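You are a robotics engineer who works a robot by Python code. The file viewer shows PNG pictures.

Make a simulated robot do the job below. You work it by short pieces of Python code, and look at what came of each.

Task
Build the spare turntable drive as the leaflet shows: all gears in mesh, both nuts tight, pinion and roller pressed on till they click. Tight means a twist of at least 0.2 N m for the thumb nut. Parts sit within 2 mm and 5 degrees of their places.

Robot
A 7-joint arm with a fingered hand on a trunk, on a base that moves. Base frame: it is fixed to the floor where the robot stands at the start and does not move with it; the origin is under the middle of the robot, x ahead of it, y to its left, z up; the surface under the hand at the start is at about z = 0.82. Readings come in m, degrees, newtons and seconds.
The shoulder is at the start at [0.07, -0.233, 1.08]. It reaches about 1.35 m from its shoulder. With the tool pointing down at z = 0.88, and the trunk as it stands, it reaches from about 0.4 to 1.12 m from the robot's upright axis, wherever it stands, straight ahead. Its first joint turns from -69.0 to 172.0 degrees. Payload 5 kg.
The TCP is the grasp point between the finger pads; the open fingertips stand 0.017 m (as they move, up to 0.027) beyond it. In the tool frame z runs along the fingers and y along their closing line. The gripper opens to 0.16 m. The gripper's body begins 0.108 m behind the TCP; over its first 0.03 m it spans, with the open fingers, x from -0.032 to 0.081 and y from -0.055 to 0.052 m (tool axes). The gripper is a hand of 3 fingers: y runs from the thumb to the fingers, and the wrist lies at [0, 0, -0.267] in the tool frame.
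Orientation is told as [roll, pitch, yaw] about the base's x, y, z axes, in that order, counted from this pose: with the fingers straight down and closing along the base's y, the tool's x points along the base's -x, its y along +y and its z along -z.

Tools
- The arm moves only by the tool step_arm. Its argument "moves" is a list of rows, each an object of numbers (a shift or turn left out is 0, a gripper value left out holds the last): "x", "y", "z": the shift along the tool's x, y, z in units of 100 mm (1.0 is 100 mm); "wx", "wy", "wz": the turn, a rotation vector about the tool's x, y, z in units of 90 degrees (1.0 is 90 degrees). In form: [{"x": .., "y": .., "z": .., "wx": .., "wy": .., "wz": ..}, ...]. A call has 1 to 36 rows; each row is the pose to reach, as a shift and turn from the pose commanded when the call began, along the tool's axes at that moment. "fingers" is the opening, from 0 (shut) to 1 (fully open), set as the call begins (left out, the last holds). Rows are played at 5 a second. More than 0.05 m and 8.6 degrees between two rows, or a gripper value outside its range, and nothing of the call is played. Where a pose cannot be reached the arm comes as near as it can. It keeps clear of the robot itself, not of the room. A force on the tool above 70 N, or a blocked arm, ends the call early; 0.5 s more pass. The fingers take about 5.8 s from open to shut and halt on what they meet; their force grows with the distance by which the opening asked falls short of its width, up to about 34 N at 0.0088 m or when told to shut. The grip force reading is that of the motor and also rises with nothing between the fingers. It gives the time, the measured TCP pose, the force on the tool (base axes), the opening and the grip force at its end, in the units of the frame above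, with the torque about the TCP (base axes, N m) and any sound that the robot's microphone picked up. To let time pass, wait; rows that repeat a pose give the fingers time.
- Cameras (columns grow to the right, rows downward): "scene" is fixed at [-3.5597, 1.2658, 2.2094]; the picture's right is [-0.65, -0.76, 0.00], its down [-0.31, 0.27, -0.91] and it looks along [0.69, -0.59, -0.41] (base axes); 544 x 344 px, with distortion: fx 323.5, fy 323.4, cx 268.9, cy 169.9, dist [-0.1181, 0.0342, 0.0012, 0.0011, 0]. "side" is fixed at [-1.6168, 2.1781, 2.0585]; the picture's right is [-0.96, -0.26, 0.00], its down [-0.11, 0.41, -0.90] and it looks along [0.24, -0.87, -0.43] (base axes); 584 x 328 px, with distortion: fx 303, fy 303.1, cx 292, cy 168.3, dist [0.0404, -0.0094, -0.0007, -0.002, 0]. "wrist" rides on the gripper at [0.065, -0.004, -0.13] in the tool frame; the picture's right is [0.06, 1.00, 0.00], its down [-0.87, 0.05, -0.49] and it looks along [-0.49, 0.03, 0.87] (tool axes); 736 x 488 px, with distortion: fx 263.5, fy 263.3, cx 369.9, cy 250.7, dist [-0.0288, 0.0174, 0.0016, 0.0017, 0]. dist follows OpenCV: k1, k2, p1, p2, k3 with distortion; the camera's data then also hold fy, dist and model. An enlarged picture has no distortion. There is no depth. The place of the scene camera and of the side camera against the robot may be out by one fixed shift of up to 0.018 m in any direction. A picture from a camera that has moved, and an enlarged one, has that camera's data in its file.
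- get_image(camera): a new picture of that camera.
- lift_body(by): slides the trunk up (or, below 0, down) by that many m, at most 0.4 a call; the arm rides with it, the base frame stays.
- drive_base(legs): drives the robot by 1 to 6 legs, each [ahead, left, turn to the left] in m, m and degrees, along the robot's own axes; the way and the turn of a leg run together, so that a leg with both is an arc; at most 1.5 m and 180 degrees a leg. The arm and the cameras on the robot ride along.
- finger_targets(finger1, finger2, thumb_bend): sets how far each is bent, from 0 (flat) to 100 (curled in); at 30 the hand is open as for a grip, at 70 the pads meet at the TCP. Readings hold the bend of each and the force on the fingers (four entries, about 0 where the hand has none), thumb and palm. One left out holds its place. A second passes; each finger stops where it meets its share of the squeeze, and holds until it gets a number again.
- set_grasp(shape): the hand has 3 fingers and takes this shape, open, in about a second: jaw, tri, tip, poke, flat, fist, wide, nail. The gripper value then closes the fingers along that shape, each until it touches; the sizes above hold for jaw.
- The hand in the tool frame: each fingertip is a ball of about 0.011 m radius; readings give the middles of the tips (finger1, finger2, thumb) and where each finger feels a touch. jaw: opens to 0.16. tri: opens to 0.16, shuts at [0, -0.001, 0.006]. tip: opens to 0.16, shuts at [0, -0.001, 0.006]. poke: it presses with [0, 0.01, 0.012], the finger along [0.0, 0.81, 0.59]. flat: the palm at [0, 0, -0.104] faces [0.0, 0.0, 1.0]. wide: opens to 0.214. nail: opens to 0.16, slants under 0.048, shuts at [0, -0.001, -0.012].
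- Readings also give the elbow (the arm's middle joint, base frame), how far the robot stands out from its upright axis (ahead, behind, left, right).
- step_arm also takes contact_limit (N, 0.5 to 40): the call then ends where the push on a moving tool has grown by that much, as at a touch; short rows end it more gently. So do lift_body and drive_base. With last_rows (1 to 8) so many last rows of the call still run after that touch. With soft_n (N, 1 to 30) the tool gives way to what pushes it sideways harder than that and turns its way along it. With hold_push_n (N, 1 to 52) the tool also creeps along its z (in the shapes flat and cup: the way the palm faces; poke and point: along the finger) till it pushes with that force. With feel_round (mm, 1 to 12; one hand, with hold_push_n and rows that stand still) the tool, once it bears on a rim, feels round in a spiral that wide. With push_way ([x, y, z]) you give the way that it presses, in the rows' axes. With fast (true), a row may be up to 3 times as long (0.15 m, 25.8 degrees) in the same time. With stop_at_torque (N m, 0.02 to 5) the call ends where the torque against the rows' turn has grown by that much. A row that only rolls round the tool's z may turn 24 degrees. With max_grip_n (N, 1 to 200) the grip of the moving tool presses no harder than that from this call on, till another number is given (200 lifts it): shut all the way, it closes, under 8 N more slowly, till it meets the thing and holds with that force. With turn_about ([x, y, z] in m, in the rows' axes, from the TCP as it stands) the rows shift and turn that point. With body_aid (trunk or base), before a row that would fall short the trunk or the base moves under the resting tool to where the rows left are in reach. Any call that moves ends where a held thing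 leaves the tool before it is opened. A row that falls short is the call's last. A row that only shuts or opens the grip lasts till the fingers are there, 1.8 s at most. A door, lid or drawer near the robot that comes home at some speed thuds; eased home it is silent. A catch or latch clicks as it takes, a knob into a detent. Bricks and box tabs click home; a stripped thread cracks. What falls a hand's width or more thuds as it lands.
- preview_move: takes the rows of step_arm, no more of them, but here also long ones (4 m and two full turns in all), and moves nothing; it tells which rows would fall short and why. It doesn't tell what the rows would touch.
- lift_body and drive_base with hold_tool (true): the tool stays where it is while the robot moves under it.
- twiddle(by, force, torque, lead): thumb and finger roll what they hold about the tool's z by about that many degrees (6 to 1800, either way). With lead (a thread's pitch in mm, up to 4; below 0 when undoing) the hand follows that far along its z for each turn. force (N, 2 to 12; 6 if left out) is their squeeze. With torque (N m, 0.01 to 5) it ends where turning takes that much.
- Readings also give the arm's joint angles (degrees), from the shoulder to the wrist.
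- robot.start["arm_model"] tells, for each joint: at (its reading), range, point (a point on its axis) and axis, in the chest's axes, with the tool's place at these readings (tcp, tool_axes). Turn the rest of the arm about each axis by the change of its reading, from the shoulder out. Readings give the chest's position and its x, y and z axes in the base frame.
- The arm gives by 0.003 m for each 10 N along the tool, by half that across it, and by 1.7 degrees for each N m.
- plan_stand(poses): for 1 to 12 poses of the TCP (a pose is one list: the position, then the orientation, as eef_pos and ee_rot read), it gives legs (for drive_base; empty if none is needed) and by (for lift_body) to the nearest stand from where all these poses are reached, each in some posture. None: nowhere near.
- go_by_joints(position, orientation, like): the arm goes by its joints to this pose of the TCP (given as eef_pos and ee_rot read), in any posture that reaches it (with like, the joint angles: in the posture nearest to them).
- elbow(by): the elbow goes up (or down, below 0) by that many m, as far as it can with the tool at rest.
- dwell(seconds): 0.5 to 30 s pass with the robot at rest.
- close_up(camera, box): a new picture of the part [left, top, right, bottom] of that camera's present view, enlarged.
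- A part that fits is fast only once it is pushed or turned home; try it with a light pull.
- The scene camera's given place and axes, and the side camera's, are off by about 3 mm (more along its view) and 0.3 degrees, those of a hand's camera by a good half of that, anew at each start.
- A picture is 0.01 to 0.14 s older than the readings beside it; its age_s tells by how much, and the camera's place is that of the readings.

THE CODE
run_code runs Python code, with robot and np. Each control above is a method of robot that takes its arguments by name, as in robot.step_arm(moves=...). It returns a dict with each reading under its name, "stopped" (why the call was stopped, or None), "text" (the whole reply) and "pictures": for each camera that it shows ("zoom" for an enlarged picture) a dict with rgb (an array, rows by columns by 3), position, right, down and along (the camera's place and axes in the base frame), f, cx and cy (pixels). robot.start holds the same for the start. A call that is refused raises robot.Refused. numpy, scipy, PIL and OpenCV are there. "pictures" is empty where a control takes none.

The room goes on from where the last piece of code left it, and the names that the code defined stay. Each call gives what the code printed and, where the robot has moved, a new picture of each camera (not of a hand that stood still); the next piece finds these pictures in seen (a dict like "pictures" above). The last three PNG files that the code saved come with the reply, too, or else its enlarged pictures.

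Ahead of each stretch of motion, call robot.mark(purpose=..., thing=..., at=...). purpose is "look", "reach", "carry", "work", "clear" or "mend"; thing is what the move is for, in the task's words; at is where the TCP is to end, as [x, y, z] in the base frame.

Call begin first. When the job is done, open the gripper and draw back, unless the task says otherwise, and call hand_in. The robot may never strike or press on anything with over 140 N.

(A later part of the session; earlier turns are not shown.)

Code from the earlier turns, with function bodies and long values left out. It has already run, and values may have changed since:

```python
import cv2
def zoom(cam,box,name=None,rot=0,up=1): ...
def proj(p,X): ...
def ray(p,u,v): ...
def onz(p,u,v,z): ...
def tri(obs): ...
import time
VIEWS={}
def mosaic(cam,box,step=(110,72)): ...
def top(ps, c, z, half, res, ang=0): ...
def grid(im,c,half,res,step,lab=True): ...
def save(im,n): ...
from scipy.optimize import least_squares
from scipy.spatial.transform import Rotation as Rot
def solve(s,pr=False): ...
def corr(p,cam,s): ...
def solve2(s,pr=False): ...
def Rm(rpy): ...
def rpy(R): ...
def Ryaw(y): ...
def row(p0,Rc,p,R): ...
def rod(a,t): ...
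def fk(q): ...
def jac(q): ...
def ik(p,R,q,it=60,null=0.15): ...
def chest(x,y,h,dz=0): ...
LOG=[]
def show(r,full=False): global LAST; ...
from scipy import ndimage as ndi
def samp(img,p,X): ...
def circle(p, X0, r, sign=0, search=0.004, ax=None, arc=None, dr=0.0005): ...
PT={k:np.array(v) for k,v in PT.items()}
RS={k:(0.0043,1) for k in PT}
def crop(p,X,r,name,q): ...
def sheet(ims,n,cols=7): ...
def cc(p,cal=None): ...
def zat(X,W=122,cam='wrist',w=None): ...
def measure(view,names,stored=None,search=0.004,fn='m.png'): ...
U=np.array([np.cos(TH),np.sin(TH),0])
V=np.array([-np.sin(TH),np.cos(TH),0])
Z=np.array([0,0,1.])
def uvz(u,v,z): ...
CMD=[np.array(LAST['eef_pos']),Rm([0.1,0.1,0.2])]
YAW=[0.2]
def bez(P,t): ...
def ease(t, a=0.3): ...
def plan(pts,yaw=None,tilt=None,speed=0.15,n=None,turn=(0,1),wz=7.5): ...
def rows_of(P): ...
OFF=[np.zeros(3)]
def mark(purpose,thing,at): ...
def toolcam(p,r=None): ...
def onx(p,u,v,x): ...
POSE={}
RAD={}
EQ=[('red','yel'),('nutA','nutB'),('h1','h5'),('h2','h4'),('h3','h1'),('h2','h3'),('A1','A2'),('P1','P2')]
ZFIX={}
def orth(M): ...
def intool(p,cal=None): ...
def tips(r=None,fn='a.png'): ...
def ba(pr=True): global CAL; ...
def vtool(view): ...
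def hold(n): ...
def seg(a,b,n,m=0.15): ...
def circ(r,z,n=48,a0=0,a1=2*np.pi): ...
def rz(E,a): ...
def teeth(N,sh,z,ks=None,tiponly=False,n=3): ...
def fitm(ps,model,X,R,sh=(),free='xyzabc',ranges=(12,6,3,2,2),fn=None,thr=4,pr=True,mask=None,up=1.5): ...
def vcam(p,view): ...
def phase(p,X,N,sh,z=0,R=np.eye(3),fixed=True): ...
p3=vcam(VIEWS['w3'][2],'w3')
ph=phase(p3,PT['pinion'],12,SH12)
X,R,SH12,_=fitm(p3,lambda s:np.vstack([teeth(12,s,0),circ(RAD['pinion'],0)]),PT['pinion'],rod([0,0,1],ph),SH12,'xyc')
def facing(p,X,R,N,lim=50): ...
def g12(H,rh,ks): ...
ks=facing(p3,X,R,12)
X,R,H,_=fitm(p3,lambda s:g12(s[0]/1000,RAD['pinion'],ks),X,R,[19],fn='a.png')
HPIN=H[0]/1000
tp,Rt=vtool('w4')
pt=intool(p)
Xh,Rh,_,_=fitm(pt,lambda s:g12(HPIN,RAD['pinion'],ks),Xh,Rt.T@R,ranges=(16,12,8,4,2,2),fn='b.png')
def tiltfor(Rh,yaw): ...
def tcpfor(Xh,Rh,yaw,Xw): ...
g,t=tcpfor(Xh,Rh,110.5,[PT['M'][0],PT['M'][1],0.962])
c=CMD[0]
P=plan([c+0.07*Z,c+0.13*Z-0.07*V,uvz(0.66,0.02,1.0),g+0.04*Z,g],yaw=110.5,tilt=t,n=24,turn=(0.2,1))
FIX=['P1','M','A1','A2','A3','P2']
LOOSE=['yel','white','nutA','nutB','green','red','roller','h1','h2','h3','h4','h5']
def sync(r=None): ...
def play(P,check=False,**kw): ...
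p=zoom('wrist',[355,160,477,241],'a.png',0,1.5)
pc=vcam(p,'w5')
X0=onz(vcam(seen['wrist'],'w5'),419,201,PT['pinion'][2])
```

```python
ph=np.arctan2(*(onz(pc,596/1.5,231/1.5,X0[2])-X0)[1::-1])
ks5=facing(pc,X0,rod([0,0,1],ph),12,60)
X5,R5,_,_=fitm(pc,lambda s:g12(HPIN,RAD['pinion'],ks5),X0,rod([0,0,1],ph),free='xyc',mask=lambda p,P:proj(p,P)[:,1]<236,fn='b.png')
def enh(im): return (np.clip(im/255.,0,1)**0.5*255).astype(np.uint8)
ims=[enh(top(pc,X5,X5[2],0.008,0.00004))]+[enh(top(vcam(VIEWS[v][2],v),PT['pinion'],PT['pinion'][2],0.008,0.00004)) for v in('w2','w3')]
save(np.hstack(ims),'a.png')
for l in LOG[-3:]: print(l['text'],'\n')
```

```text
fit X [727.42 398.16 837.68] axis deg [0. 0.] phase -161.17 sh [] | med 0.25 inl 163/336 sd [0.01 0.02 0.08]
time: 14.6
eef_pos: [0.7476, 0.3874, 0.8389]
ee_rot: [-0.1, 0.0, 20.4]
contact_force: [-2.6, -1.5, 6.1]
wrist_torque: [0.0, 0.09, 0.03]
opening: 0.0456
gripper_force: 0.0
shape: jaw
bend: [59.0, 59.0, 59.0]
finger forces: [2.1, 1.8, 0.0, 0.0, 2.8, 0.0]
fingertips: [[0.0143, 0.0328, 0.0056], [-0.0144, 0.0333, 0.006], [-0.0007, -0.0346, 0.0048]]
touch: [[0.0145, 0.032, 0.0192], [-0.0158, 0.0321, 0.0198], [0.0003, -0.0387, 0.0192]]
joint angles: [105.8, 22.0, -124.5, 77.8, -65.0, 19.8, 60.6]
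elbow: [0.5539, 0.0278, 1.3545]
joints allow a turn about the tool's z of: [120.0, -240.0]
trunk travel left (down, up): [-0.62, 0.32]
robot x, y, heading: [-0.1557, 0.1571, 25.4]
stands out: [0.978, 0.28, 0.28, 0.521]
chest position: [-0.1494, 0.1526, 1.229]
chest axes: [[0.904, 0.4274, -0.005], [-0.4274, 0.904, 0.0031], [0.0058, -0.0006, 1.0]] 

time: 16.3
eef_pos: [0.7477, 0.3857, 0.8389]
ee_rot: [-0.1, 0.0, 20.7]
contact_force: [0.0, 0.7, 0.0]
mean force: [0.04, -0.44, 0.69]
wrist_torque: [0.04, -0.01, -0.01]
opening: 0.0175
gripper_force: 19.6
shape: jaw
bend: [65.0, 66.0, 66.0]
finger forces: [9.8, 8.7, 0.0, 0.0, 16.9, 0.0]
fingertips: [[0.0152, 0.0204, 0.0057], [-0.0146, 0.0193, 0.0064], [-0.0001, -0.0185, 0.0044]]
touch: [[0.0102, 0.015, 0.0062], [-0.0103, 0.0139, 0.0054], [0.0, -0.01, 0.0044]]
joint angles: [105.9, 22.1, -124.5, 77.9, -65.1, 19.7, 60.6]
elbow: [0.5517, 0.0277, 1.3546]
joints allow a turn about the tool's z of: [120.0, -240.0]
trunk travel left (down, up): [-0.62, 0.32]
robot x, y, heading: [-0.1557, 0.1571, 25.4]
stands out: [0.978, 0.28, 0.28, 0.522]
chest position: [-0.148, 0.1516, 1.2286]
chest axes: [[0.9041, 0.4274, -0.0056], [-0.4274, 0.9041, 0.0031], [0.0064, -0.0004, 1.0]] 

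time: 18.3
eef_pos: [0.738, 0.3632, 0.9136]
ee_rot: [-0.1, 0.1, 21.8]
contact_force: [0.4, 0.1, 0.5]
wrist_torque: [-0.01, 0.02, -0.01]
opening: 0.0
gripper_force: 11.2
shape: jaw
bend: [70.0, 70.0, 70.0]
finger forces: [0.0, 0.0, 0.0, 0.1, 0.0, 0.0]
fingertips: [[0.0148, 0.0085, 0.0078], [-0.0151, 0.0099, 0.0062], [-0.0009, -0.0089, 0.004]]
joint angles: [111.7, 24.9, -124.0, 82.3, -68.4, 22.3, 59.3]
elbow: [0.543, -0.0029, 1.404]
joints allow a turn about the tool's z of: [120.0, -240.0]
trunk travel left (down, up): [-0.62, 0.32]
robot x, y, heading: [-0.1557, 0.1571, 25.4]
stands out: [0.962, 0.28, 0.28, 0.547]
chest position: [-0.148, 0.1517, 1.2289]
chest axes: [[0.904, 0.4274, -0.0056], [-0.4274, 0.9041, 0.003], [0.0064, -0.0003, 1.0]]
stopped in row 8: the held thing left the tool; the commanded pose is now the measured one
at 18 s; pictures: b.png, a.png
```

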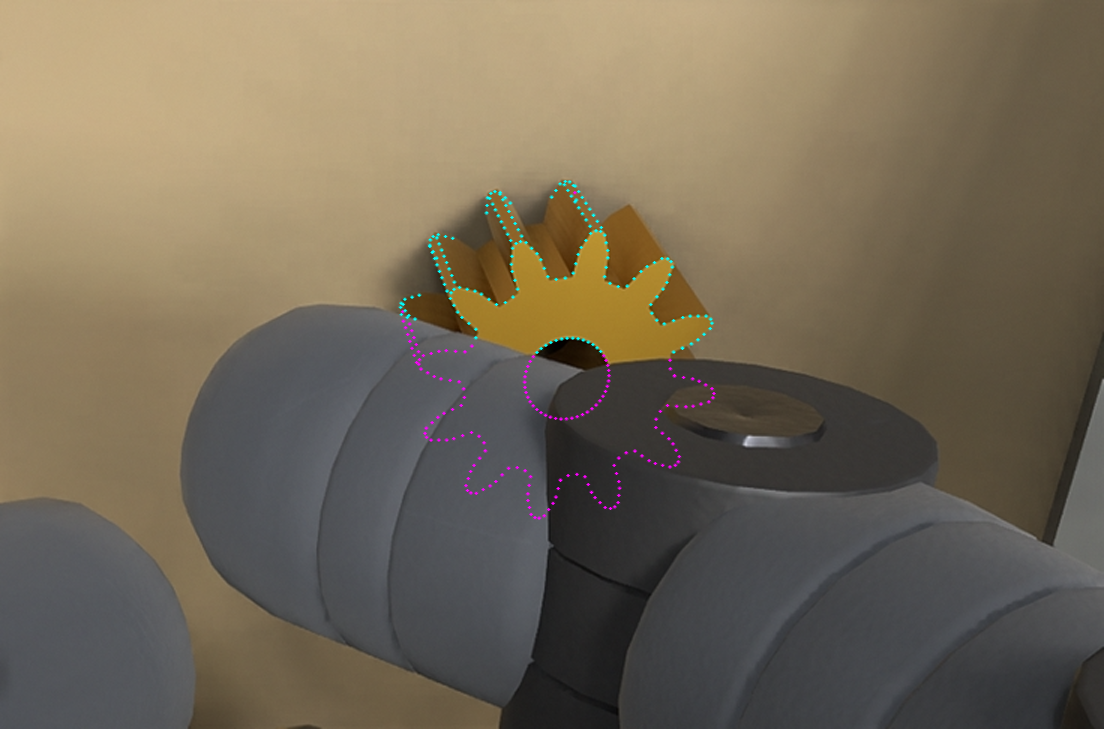

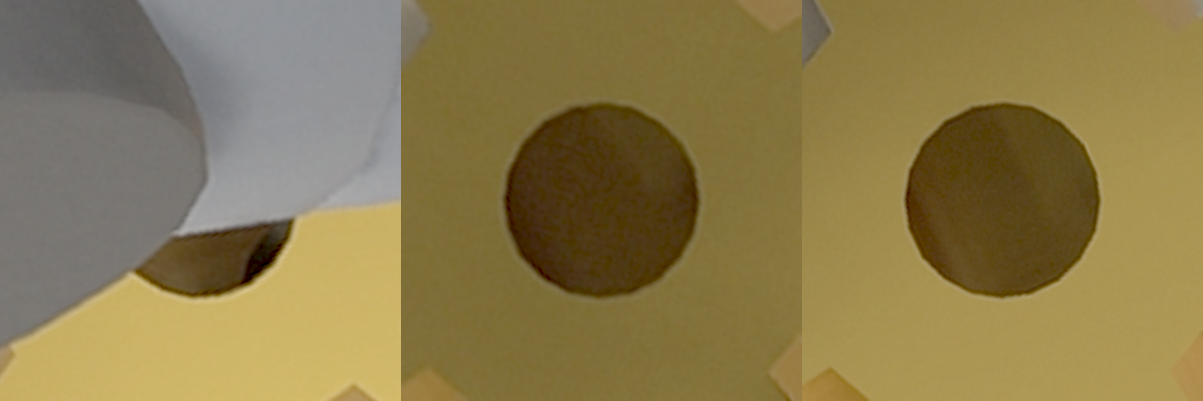

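```python
w0=vcam(robot.start['pictures']['wrist'],'w0'); w5=vcam(robot.get_image(camera='wrist')['pictures']['wrist'],'w5')
print('open knuckles',onx(intool(robot.start['pictures']['wrist']),590,258,0.028),onx(intool(robot.start['pictures']['wrist']),554,219,0.027))
def uv_(X): return np.array([X@U,X@V,X[2]])
a=onz(w0,388,217,0.822); print(uv_(a))
n0=np.cross(ray(w0,388,217),ray(w0,433,410)); 
for q in[(556,1),(620,72),(735,200)]:
    d=ray(w5,*q); t=(w0['position']-w5['position'])@n0/(d@n0); print(uv_(w5['position']+t*d), uv_(w5['position']+d*(0.175-w5['position']@V)/(d@V)))
def world_fk(r=None):
    r=r or LAST; p,R,P,A=fk(r['joint angles']); CR=np.array(r['chest axes']).T; return P@CR.T+r['chest position'],A@CR.T
P_,A_=world_fk(); print([uv_(x) for x in P_[4:]],[uv_(x) for x in A_[4:]])
zoom('wrist',[480,0,736,230],'a.png',0,1.5)
```

```text
open knuckles [ 0.028   0.0699 -0.0593] [ 0.027   0.0819 -0.0215]
[0.6797 0.1746 0.822 ]
[0.692  0.1747 0.8449] [0.6918 0.175  0.8442]
[0.7328 0.1747 0.9163] [0.7327 0.175  0.9159]
[0.7683 0.1747 0.9764] [0.7684 0.175  0.9762]
[array([0.7851, 0.0976, 1.2703]), array([0.8163, 0.0799, 1.1832]), array([0.8164, 0.0798, 1.1282])] [array([ 0.8056, -0.4532,  0.3815]), array([ 0.4907,  0.8714, -0.001 ]), array([ 0.0015, -0.002 , -1.    ])]
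at 18 s; pictures: a.png
```

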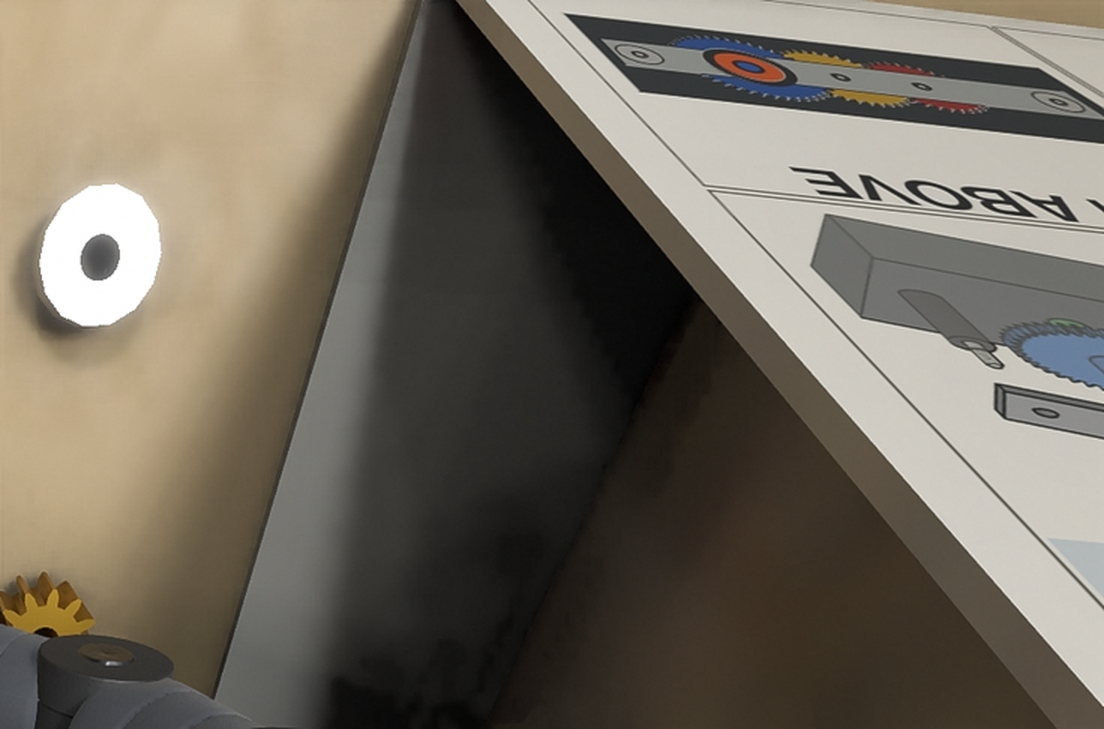

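```python
mark('mend','pinion',X5)
r=show(robot.set_grasp(shape='nail'))
```

```text
time: 19.2 | eef_pos: [0.7392, 0.3608, 0.9145] | ee_rot: [-0.1, 0.1, 21.8] | contact_force: [0.3, 0.0, 0.4] | wrist_torque: [0.03, 0.0, 0.01] | opening: 0.1597 | gripper_force: 0.0 | shape: nail | bend: [32.0, 34.0, 32.0] | finger forces: [0.0, 0.1, 0.0, 0.1, 0.0, 0.0] | fingertips: [[0.0152, 0.0872, 0.0074], [-0.0152, 0.0836, 0.0091], [-0.0002, -0.0859, 0.009]] | joint angles: [111.7, 24.9, -124.0, 82.3, -68.4, 22.3, 59.3] | STOPPED: None
at 19 s; pictures: scene, wrist, side
```

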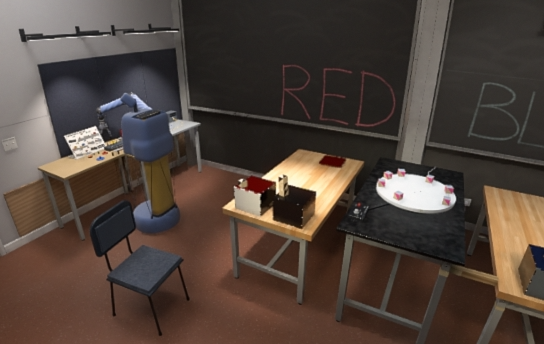

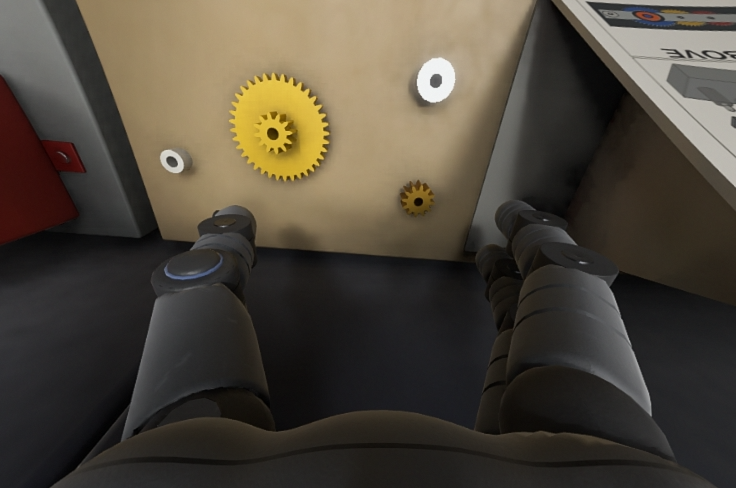

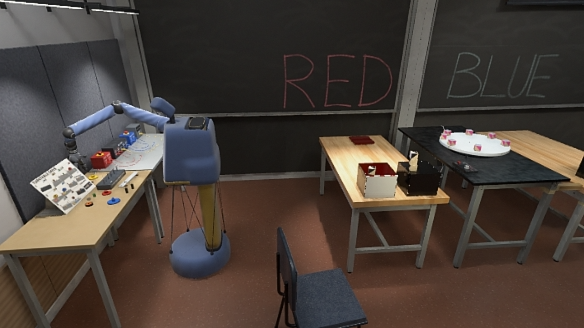

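```python
PT['pin2']=X5.copy(); RS['pin2']=RS['pinion']; EQ.append(('pin2','pinion'))
measure('w6',['yel','white','nutB','pin2'],search=0.005,fn='m.png'); ba(False)
tp,Rt=vtool('w6'); print(tp,rpy(Rt),CMD[0])
def vsync(view):
    tp,Rt=vtool(view); print('vision-cmd mm',((tp-CMD[0])*1000).round(2),'deg',np.degrees(Rot.from_matrix(Rt@CMD[1].T).as_rotvec()).round(2))
    CMD[0]=tp; CMD[1]=Rt; y=rpy(Rt)[2]; YAW[0]=y+360*round((YAW[0]-y)/360); OFF[0]=np.zeros(3)
vsync('w6')
g=PT['pin2']*[1,1,0]+0.875*Z-0.016*V
mark('mend','pinion',g)
r=play(plan([g],yaw=20.5,tilt=[0,0,0],n=20),check=True,fingers=0.040/0.16,max_grip_n=200)
zoom('scene',[85,115,130,143],'b.png',0,2)
```

```text
yel [-0.11  0.27] r 4.21 e 0.10 q 1.00
white [0.03 0.24] r 4.43 e 0.11 q 1.00
nutB [-0.32  0.56] r 4.30 e 0.11 q 1.00
pin2 [-0.02  0.83] r 3.91 e 0.13 q 1.00
cal mm [-1.24  0.69 -2.82] +- [0.63 0.61 1.12] deg [ 0.05  0.06 -0.09] rms 0.28
large: []
w5 [ 0.39 -1.28  0.55] [ 0.04 -0.   -0.01]
w6 [ 0.21 -0.22 -0.59] [-0.1   0.02 -0.01]
[0.741  0.3617 0.914 ] [-0.0749  0.1364 21.674 ] [0.738  0.3632 0.9136]
vision-cmd mm [ 2.95 -1.54  0.42] deg [ 0.01  0.04 -0.13]
time: 25.8 | eef_pos: [0.7314, 0.3826, 0.8744] | ee_rot: [0.2, -0.2, 20.8] | contact_force: [0.0, 0.6, -1.0] | wrist_torque: [0.0, 0.01, -0.02] | opening: 0.0397 | gripper_force: 0.1 | shape: nail | bend: [64.0, 64.0, 50.0] | finger forces: [0.1, 0.1, 0.0, 0.0, 0.0, 0.1] | fingertips: [[0.0153, 0.0316, -0.011], [-0.0155, 0.0306, -0.0105], [-0.0004, -0.0315, -0.0131]] | joint angles: [108.4, 23.6, -123.0, 81.6, -66.9, 19.8, 61.8] | joints allow a turn about the tool's z of: [110.0, -240.0] | STOPPED: None
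  read-cmd mm [-1.7 -0.8 -0.6] deg [ 0.26 -0.12  0.3 ]
at 26 s; pictures: scene, wrist, side, m.png, b.png
```

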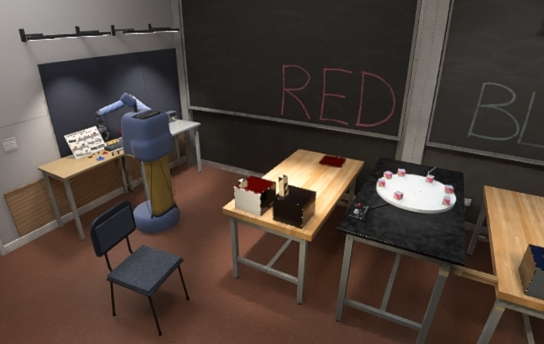

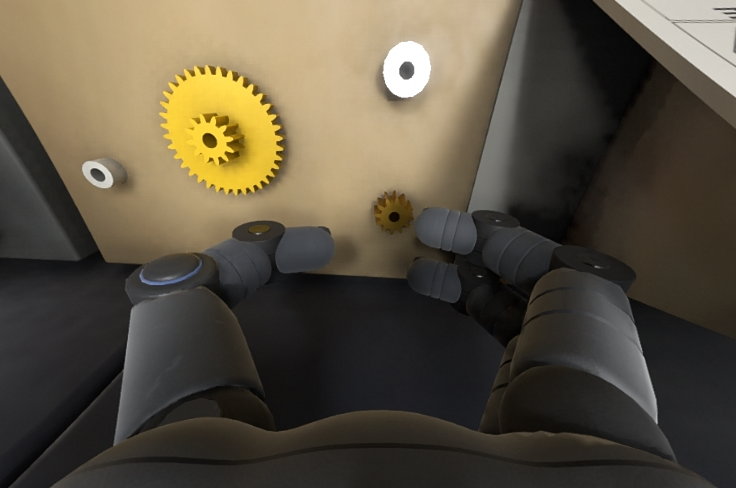

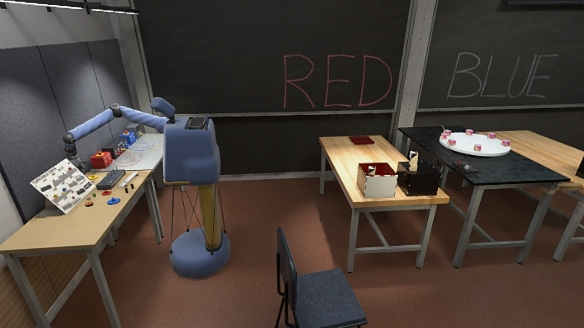

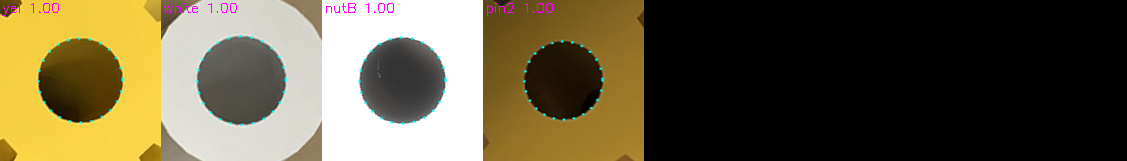

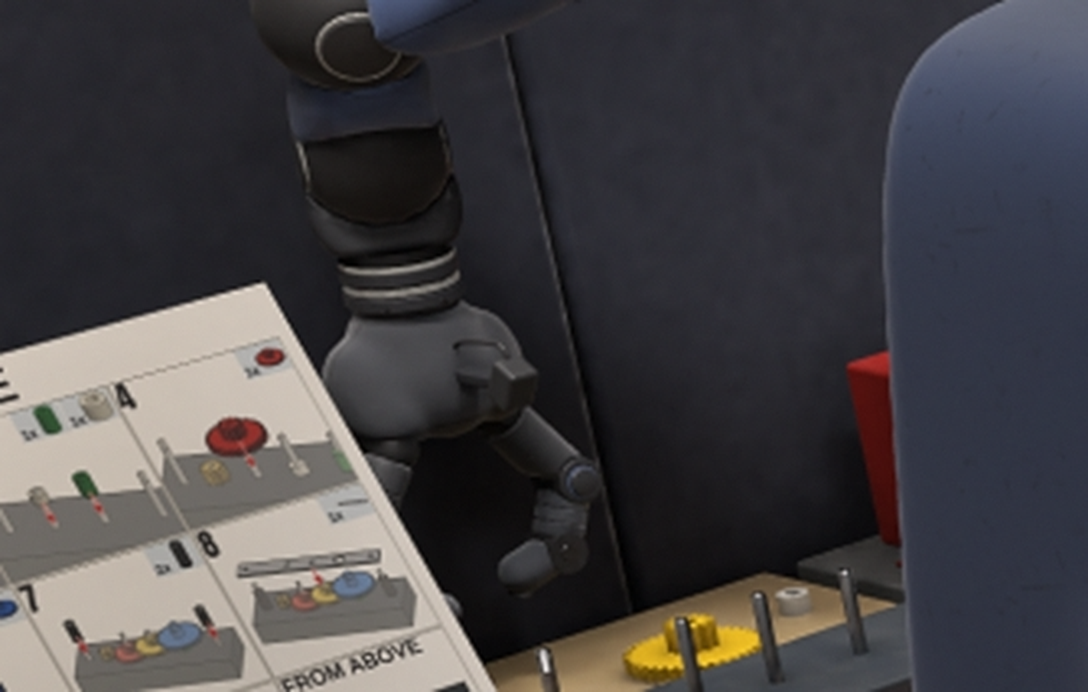

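```python
NV=[6]
def look(names,search=0.005,fn='m.png',pr=False):
    NV[0]+=1; v='w%d'%NV[0]; measure(v,names,search=search,fn=fn); ba(pr); tp,Rt=vtool(v)
    print(v,'vision tool',tp,rpy(Rt).round(2),'vision-cmd mm',((tp-CMD[0])*1000).round(2),'deg',np.degrees(Rot.from_matrix(Rt@CMD[1].T).as_rotvec()).round(2)); return v
v=look(['yel','white','nutB','pin2']); vsync(v)
g=PT['pin2']*[1,1,0]+0.8215*Z-0.003*V
mark('mend','pinion',g)
r=play(plan([g+0.045*Z,g+0.035*Z,g],tilt=[0,0,0],yaw=20.5,n=9),check=True)
v=look(['yel','white','nutB','pin2'])
p=zoom('wrist',[250,160,490,320],'b.png',0,1.5)
```

```text
yel [-0.43  0.38] r 4.21 e 0.12 q 1.00
white [-0.64  0.43] r 4.40 e 0.11 q 1.00
nutB [-0.3  0.5] r 4.30 e 0.12 q 1.00
pin2 [-0.3   0.39] r 3.90 e 0.12 q 1.00
cal mm [-1.21  0.64 -3.01] +- [0.62 0.61 1.09] deg [ 0.03  0.05 -0.12] rms 0.27
large: []
w6 [ 0.15 -0.16 -0.63] [-0.1   0.02 -0.03]
w7 [ 0.21 -0.29 -0.01] [-0.03 -0.06  0.07]
w7 vision tool [0.7323 0.3831 0.8755] [ 0.23 -0.2  20.7 ] vision-cmd mm [-0.74 -0.24  0.5 ] deg [ 0.29 -0.11  0.2 ]
vision-cmd mm [-0.74 -0.24  0.5 ] deg [ 0.29 -0.11  0.2 ]
time: 27.8 | eef_pos: [0.7273, 0.3961, 0.8196] | ee_rot: [-0.1, 0.0, 20.5] | contact_force: [0.0, -0.1, -0.2] | wrist_torque: [0.01, 0.0, 0.03] | opening: 0.0397 | gripper_force: 0.1 | shape: nail | bend: [64.0, 64.0, 50.0] | finger forces: [0.0, 0.0, 0.1, 0.0, 0.0, 0.0] | fingertips: [[0.0153, 0.0316, -0.011], [-0.0155, 0.0306, -0.0105], [-0.0004, -0.0315, -0.0131]] | joint angles: [104.9, 22.0, -123.9, 80.0, -64.4, 17.8, 62.9] | joints allow a turn about the tool's z of: [110.0, -240.0] | STOPPED: None
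  read-cmd mm [-1.1  0.5 -1.9] deg [-0.09 -0.04  0.  ]
yel [2.16 1.98] r 4.19 e 0.15 q 1.00
nutB [2.62 1.35] r 4.28 e 0.14 q 1.00
pin2 [2.1  1.18] r 3.88 e 0.16 q 1.00
cal mm [-1.27  0.45 -3.41] +- [0.62 0.6  1.05] deg [-0.04  0.06 -0.08] rms 0.26
large: []
w7 [ 0.59 -0.1  -0.11] [-0.03 -0.07  0.07]
w8 [-2.05 -1.13  0.58] [ 0.   -0.03 -0.03]
w8 vision tool [0.7292 0.3955 0.8215] [-0.07 -0.12 20.39] vision-cmd mm [ 0.79 -0.16 -0.01] deg [-0.03 -0.14 -0.11]
at 28 s; pictures: scene, wrist, side, m.png, b.png
```

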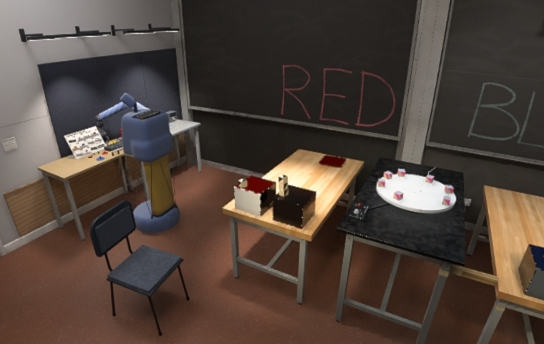

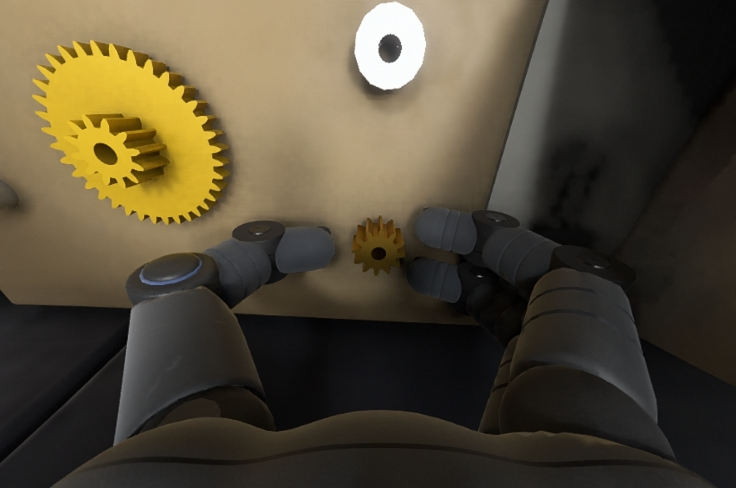

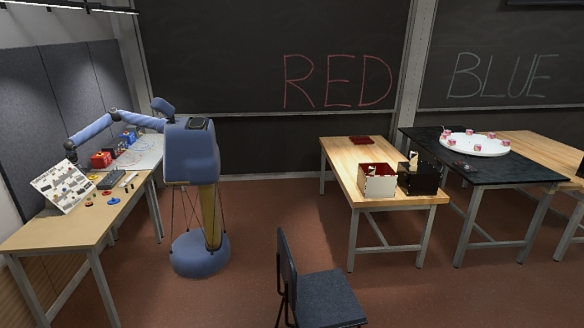

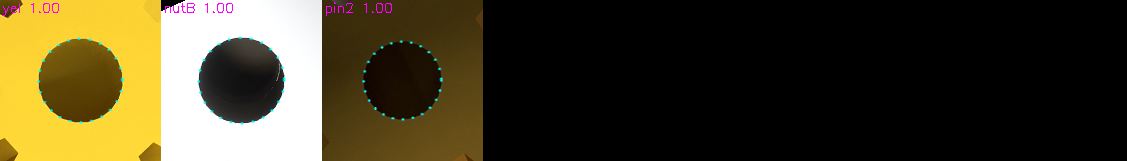

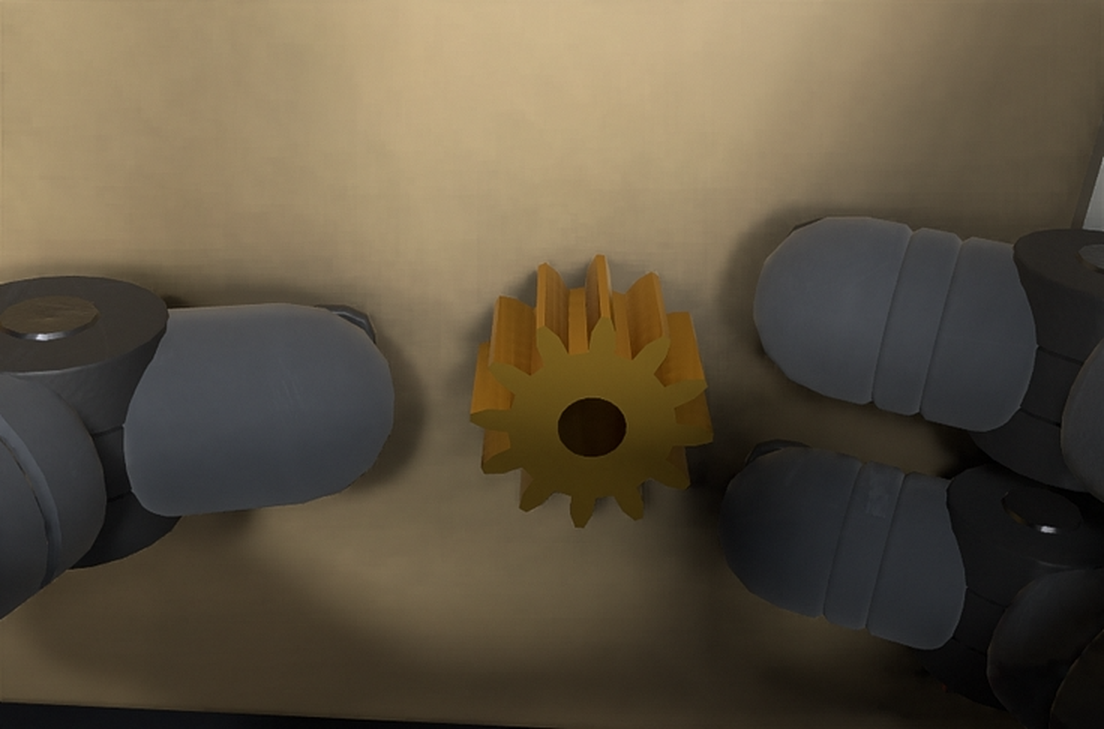

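```python
mark('mend','pinion',CMD[0])
r=play(hold(4),hold_push_n=2)
r=play(hold(6),hold_push_n=2,fingers=0,max_grip_n=6)
v=look(['yel','nutB']); tp,Rt=vtool(v)
def hzoom(Xh,W=122):
    u,v_=proj(intool(robot.start['pictures']['wrist']),Xh); H=int(W*488/736); l=int(np.clip(u-W/2,0,736-W)); t=int(np.clip(v_-H/2,0,488-H)); return intool(zoom('wrist',[l,t,l+W,t+H]))
def pinhand(Xh,Rh,fn='b.png'):
    pt=hzoom(Xh+[0,0,0.006]); Xh,_,_,_=circle(pt,Xh,RAD['pinion'],1)
    Rh=Rh@rod([0,0,1],phase(pt,Xh,12,SH12,R=Rh)); ks=facing(pt,Xh,Rh,12)
    return fitm(pt,lambda s:g12(HPIN,RAD['pinion'],ks),Xh,Rh,ranges=(16,12,8,4,2,2),fn=fn)[:2]
Xh,Rh=pinhand(Rt.T@(PT['pin2']-tp),Rt.T)
```

```text
time: 29.0 | eef_pos: [0.7273, 0.3965, 0.82] | ee_rot: [0.0, 0.0, 20.5] | contact_force: [1.1, 0.5, 1.3] | mean force: [0.27, 0.01, 0.98] | wrist_torque: [0.03, -0.01, -0.01] | opening: 0.0398 | gripper_force: 0.0 | shape: nail | bend: [64.0, 64.0, 50.0] | finger forces: [0.1, 1.5, 0.0, 0.0, 0.0, 0.1] | fingertips: [[0.0156, 0.0303, -0.0123], [-0.0155, 0.0306, -0.0105], [-0.0004, -0.0315, -0.0131]] | touch: [-, [-0.0154, 0.0253, -0.0016], -] | joint angles: [104.7, 22.0, -123.8, 80.0, -64.3, 17.8, 62.9] | joints allow a turn about the tool's z of: [110.0, -240.0] | STOPPED: None
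  resync: planned end [0.7284 0.3956 0.8215]
time: 32.4 | eef_pos: [0.7286, 0.395, 0.8176] | ee_rot: [-0.1, 0.0, 20.5] | contact_force: [0.5, 1.1, 2.8] | mean force: [0.27, 0.76, 2.01] | wrist_torque: [-0.01, 0.04, 0.0] | opening: 0.0176 | gripper_force: 6.2 | shape: nail | bend: [72.0, 72.0, 55.0] | finger forces: [4.1, 3.2, 0.1, 0.0, 5.9, 0.0] | fingertips: [[0.0147, 0.0184, -0.012], [-0.0153, 0.0176, -0.011], [0.0009, -0.022, -0.0139]] | touch: [[0.0103, 0.0142, -0.0095], [-0.01, 0.012, -0.011], [-0.0001, -0.0125, -0.0124]] | joint angles: [104.6, 22.0, -123.9, 79.9, -64.3, 17.7, 62.8] | joints allow a turn about the tool's z of: [110.0, -240.0] | STOPPED: None
  resync: planned end [0.7273 0.3965 0.82  ]
yel [-0.29 -0.43] r 4.27 e 0.14 q 1.00
nutB [-1.24  0.85] r 4.36 e 0.16 q 1.00
cal mm [-1.34  0.46 -3.04] +- [0.61 0.6  1.03] deg [-0.03  0.1  -0.06] rms 0.26
large: []
w8 [-2.21 -1.    0.81] [-0.   -0.02 -0.04]
w9 [ 0.83 -0.63 -1.07] [ 0.07 -0.01  0.05]
w9 vision tool [0.7291 0.3957 0.8191] [ 0.02 -0.06 20.36] vision-cmd mm [0.48 0.67 1.45] deg [ 0.14 -0.01 -0.14]
fit X [  0.3    2.02 -19.31] axis deg [-0.35 -0.  ] phase -149.0 sh [] | med 0.01 inl 286/312 sd [0.03 0.01 0.05 0.05 0.05 0.03]
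at 32 s; pictures: scene, wrist, side, m.png, b.png
```

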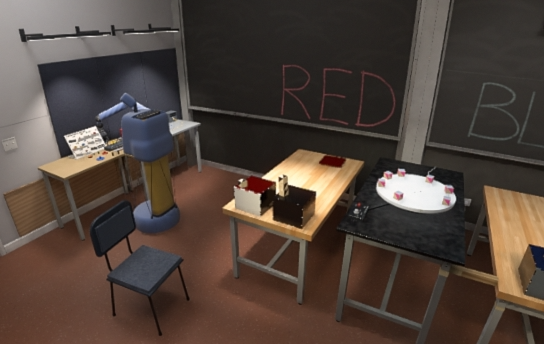

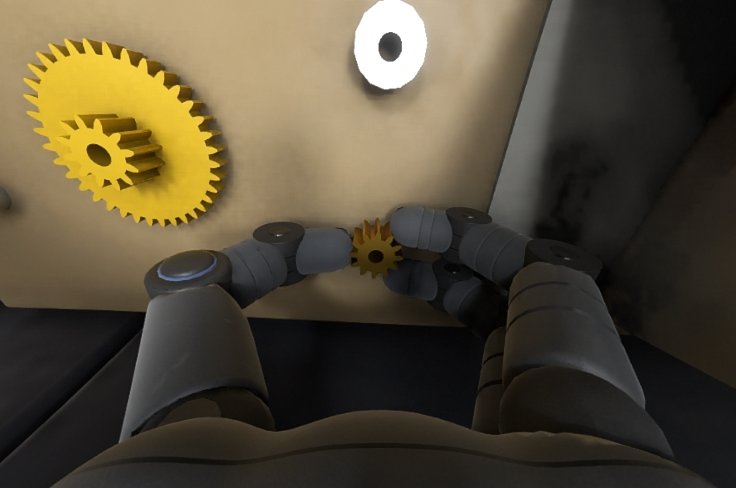

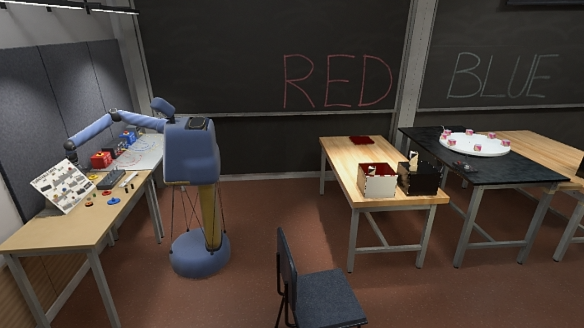

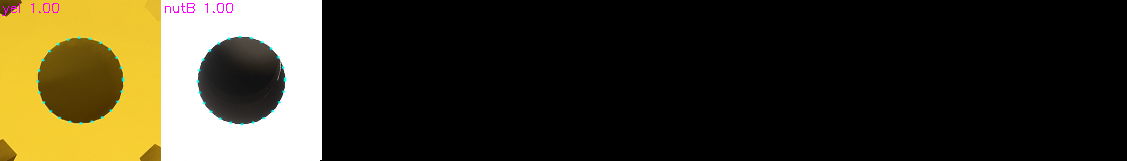

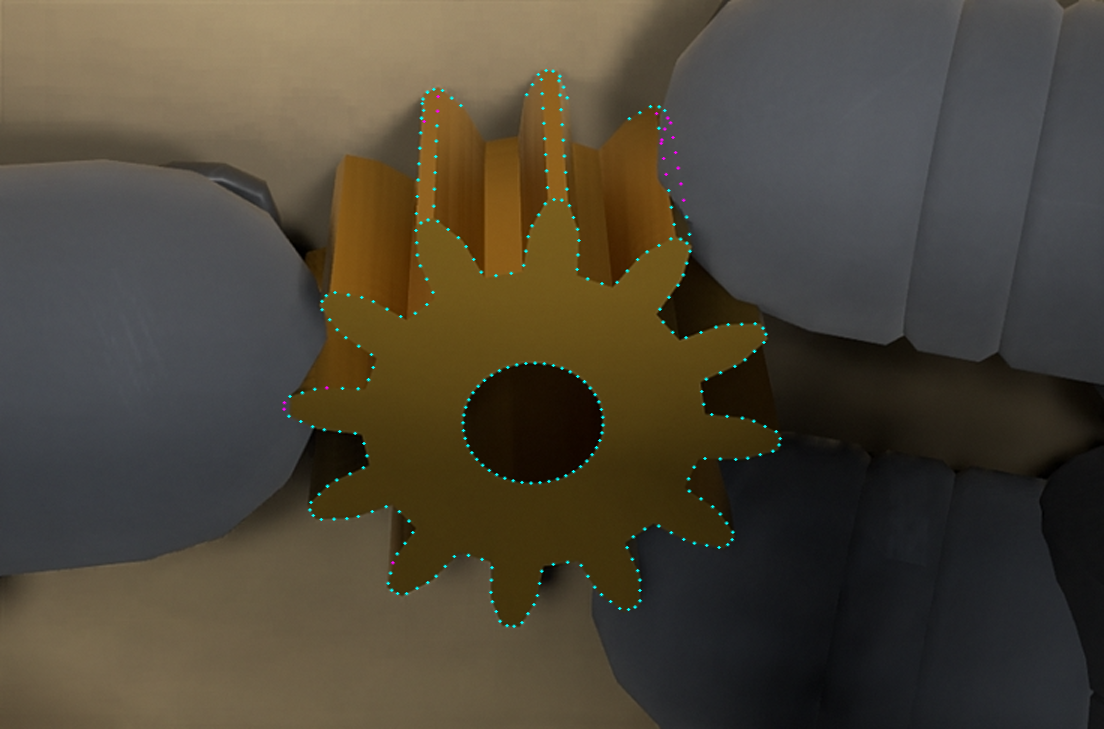

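```python
vsync(v)
g=CMD[0]+0.012*Z
mark('carry','pinion',g)
r=play(plan([g],n=4))
Xh,Rh=pinhand(Xh,Rh)
time.sleep(1.0)
Xh,Rh=pinhand(Xh,Rh)
```

```text
vision-cmd mm [0.48 0.67 1.45] deg [ 0.14 -0.01 -0.14]
time: 33.5 | eef_pos: [0.7283, 0.396, 0.8304] | ee_rot: [-0.1, 0.0, 20.5] | contact_force: [-0.4, 0.4, -0.2] | wrist_torque: [0.01, 0.01, -0.03] | opening: 0.017 | gripper_force: 5.9 | shape: nail | bend: [71.0, 72.0, 55.0] | finger forces: [3.0, 2.7, 0.0, 0.1, 5.1, 0.0] | fingertips: [[0.0147, 0.0184, -0.012], [-0.0153, 0.0176, -0.011], [0.0009, -0.022, -0.0139]] | touch: [[0.0076, 0.0131, -0.0118], [-0.009, 0.0109, -0.0122], [0.0001, -0.0124, -0.0132]] | joint angles: [105.4, 22.1, -123.5, 80.2, -65.1, 18.1, 62.8] | joints allow a turn about the tool's z of: [110.0, -240.0] | STOPPED: None
  read-cmd mm [-0.8  0.3 -0.7] deg [-0.14  0.01  0.14]
fit X [  0.4    2.06 -19.07] axis deg [0.29 0.51] phase -149.14 sh [] | med 0.02 inl 293/312 sd [0.03 0.01 0.06 0.05 0.06 0.03]
fit X [  0.39   2.06 -19.06] axis deg [0.29 0.51] phase -149.15 sh [] | med 0.02 inl 294/312 sd [0.03 0.01 0.05 0.05 0.06 0.03]
at 34 s; pictures: scene, wrist, side, b.png
```

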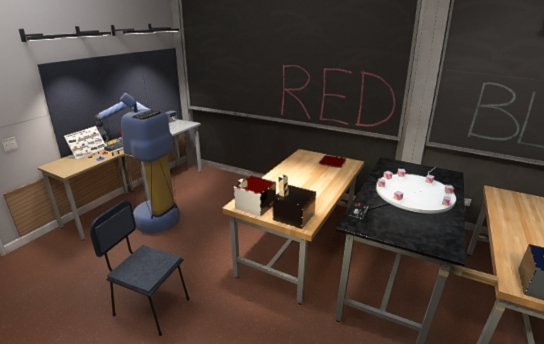

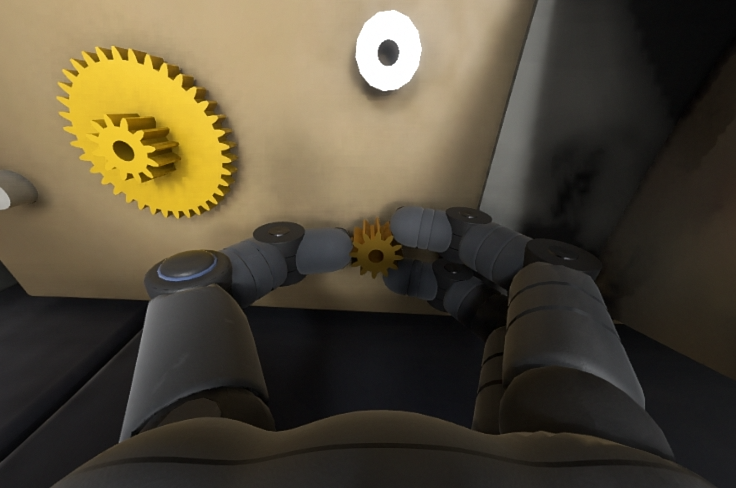

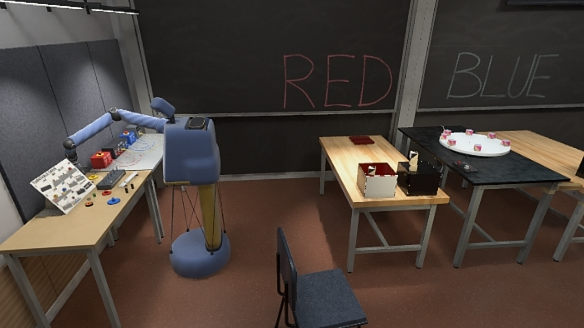

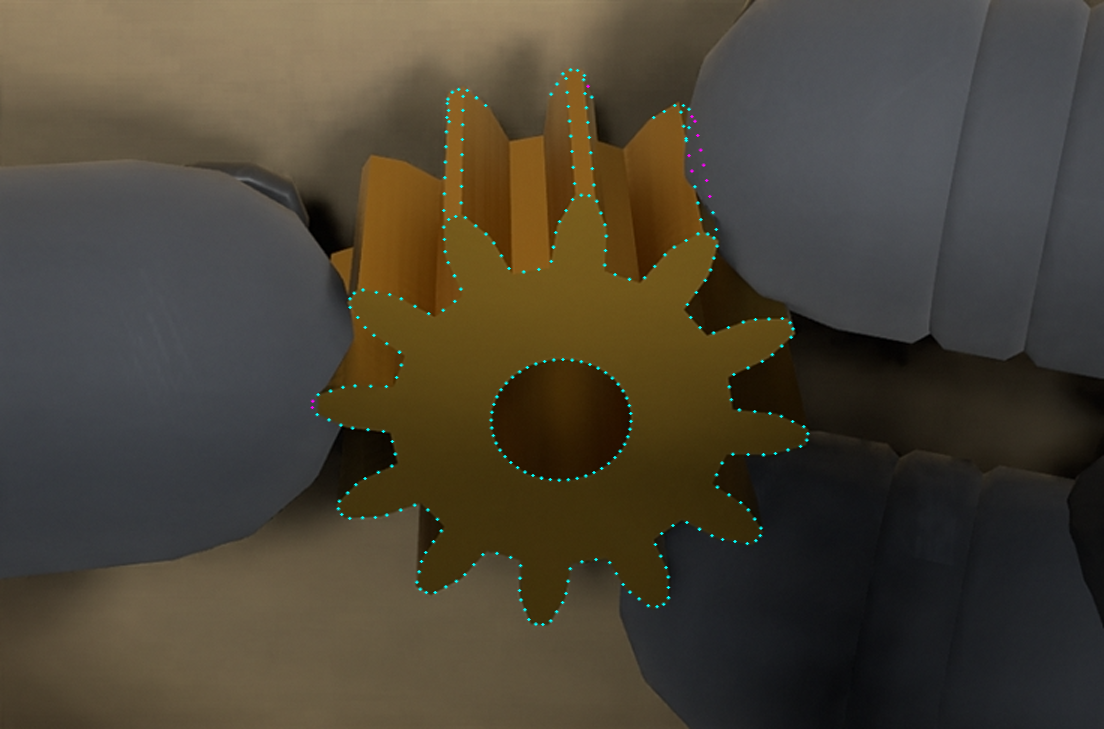

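```python
g,t=tcpfor(Xh,Rh,110.5,[PT['M'][0],PT['M'][1],0.960])
c=CMD[0]
P=plan([c+0.05*Z-0.04*V,uvz(0.81,0.0,0.92),uvz(0.64,0.0,0.975),g+0.03*Z-0.03*V,g],yaw=110.5,tilt=t,n=26,turn=(0.2,0.95))
for q in P[::2]: print(round(q[0]@U,3),round(q[0]@V,3),round(q[0][2],3),round(q[2]))
# clearance of the knuckles, palm and camera to the leaflet
def leafdist(X):
    u,v,z=uv_(X); s=np.clip((u-0.68)*0.498+(z-0.822)*0.867,0,0.30); return np.linalg.norm([u-0.682-0.498*s,z-0.821-0.867*s,v-np.clip(v,0.1747,0.60)])
BALLS=[((.015,.072,-.06),.02),((-.015,.072,-.06),.02),((0,-.072,-.06),.02),((.015,.056,-.025),.017),((-.015,.056,-.025),.017),((0,-.056,-.025),.017),((0,.018,-.135),.036),((0,-.02,-.135),.036),((.07,0,-.135),.018),((0,0,-.267),.05),((0,0,0),.02)]
def clear(P): return min(leafdist(p[0]+p[1]@np.array(b))-rr for p in P for b,rr in BALLS)
print(clear(P),clear(P[5:]))
assert clear(P)>0.005
mark('carry','pinion',g)
r=play(P,check=True)
v=look(FIX+LOOSE,fn='a.png',pr=True)
Xh,Rh=pinhand(Xh,Rh)
```

```text
0.821 0.115 0.832 20
0.821 0.11 0.837 20
0.819 0.094 0.854 20
0.808 0.069 0.878 20
0.781 0.049 0.904 30
0.745 0.042 0.925 43
0.706 0.048 0.941 56
0.669 0.065 0.952 70
0.636 0.091 0.958 83
0.608 0.124 0.959 96
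0.591 0.156 0.954 107
0.585 0.176 0.946 110
0.584 0.182 0.941 110
0.013288337322018062 0.029375642226568518
time: 39.2 | eef_pos: [0.4833, 0.3767, 0.9396] | ee_rot: [0.7, 0.3, 110.6] | contact_force: [1.1, -0.2, -0.7] | wrist_torque: [0.03, 0.0, 0.01] | opening: 0.0168 | gripper_force: 6.1 | shape: nail | bend: [71.0, 72.0, 55.0] | finger forces: [3.1, 2.6, 0.0, 0.0, 5.1, 0.0] | fingertips: [[0.0147, 0.0184, -0.012], [-0.0153, 0.0176, -0.011], [0.0009, -0.022, -0.0139]] | touch: [[0.008, 0.0126, -0.012], [-0.0093, 0.0106, -0.0121], [0.0007, -0.0113, -0.0127]] | joint angles: [121.1, 23.9, -122.8, 115.6, -61.4, 18.1, 2.6] | joints allow a turn about the tool's z of: [170.0, -180.0] | STOPPED: None
  read-cmd mm [ 0.1  0.7 -1.3] deg [-0.08  0.18  0.1 ]
P1 [-1.46 -4.42] r 2.83 e 0.59 q 0.23
M [-4.97  1.93] r 2.57 e 0.64 q 0.39
A1 [ 0.75 -1.24] r 3.01 e 0.98 q 0.30
A2 [-0.88 -0.36] r 2.68 e 0.13 q 1.00
nutA [-2.85  0.06] r 4.31 e 0.12 q 1.00
nutB [-2.36 -0.13] r 4.33 e 0.10 q 1.00
green [-6.24  4.48] r 4.56 e 0.12 q 1.00
red [-3.32  0.46] r 4.19 e 0.12 q 1.00
roller [-1.77 -1.35] r 8.08 e 0.11 q 1.00
h1 [-5.36  1.22] r 4.31 e 0.66 q 0.19
h2 [-6.27  0.39] r 12.04 e 0.19 q 1.00
h3 [-6.18 -0.4 ] r 4.83 e 0.11 q 1.00
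cal mm [-1.54 -0.45 -4.39] +- [0.4  0.45 0.73] deg [-0.09  0.02 -0.1 ] rms 0.27
large: []
w0 [0.29 0.7  0.39] [-0.02 -0.07  0.03]
w1 [-1.4   0.05 -0.66] [0.02 0.2  0.06]
w2 [0.8  0.03 0.14] [ 0.08 -0.08 -0.  ]
w3 [-0.71  1.07  0.78] [0.03 0.09 0.02]
w4 [ 0.26  0.76 -0.19] [-0.04 -0.03 -0.06]
w5 [ 0.46 -0.97  0.68] [ 0.04 -0.03 -0.04]
w6 [ 0.28  0.1  -0.48] [-0.11  0.   -0.04]
w7 [0.45 0.03 0.08] [-0.05 -0.06  0.05]
w8 [-2.12 -1.04  0.72] [-0.03 -0.04 -0.05]
w9 [ 0.94 -0.67 -1.12] [ 0.08 -0.02  0.04]
w10 [ 0.73 -0.06 -0.86] [0.02 0.07 0.07]
A1 [494.57 332.25 922.37   2.78] [0.46 0.45 0.83]
A2 [511.77 286.83 922.36   2.78] [0.47 0.47 0.82]
A3 [534.25 232.54 911.28   2.86] [3.2  3.3  8.15]
M [480.28 374.2  883.13   2.67] [1.87 0.58 8.97]
P1 [462.76 407.14 944.57   2.86] [1.69 1.49 8.81]
green [449.25 533.82 844.15   4.4 ] [0.6  0.61 0.69]
h1 [354.8  357.05 840.32   4.7 ] [0.62 0.63 0.85]
h2 [371.92 295.21 840.34  11.75] [0.6  0.62 0.83]
h3 [386.46 242.63 840.32   4.7 ] [0.6  0.63 0.84]
h4 [399.5  195.82 840.34   4.69] [0.62 0.67 0.83]
h5 [421.52 116.29 840.32   4.69] [0.67 0.77 0.85]
nutA [443.92 589.44 836.12   4.31] [0.66 0.67 0.69]
nutB [647.43 365.34 836.13   4.31] [0.45 0.41 0.68]
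pin2 [726.8  397.93 838.18   3.91] [0.48 0.45 0.68]
pinion [747.47 388.28 838.19   3.91] [0.5  0.46 0.67]
red [392.92 474.47 846.23   4.18] [0.6  0.62 0.7 ]
roller [382.33 647.26 834.15   8.17] [0.77 0.79 0.74]
white [783.51 204.25 832.28   4.42] [0.61 0.58 0.76]
yel [725.71 276.32 846.21   4.21] [0.49 0.47 0.7 ]
w10 vision tool [0.483  0.3768 0.9406] [  0.89   0.26 110.54] vision-cmd mm [-0.24  0.86 -0.36] deg [-0.11  0.37  0.03]
fit X [  1.71   1.59 -19.88] axis deg [0.42 0.59] phase -149.12 sh [] | med 0.24 inl 275/312 sd [0.03 0.01 0.06 0.05 0.06 0.03]
at 39 s; pictures: scene, wrist, side, a.png, b.png
```

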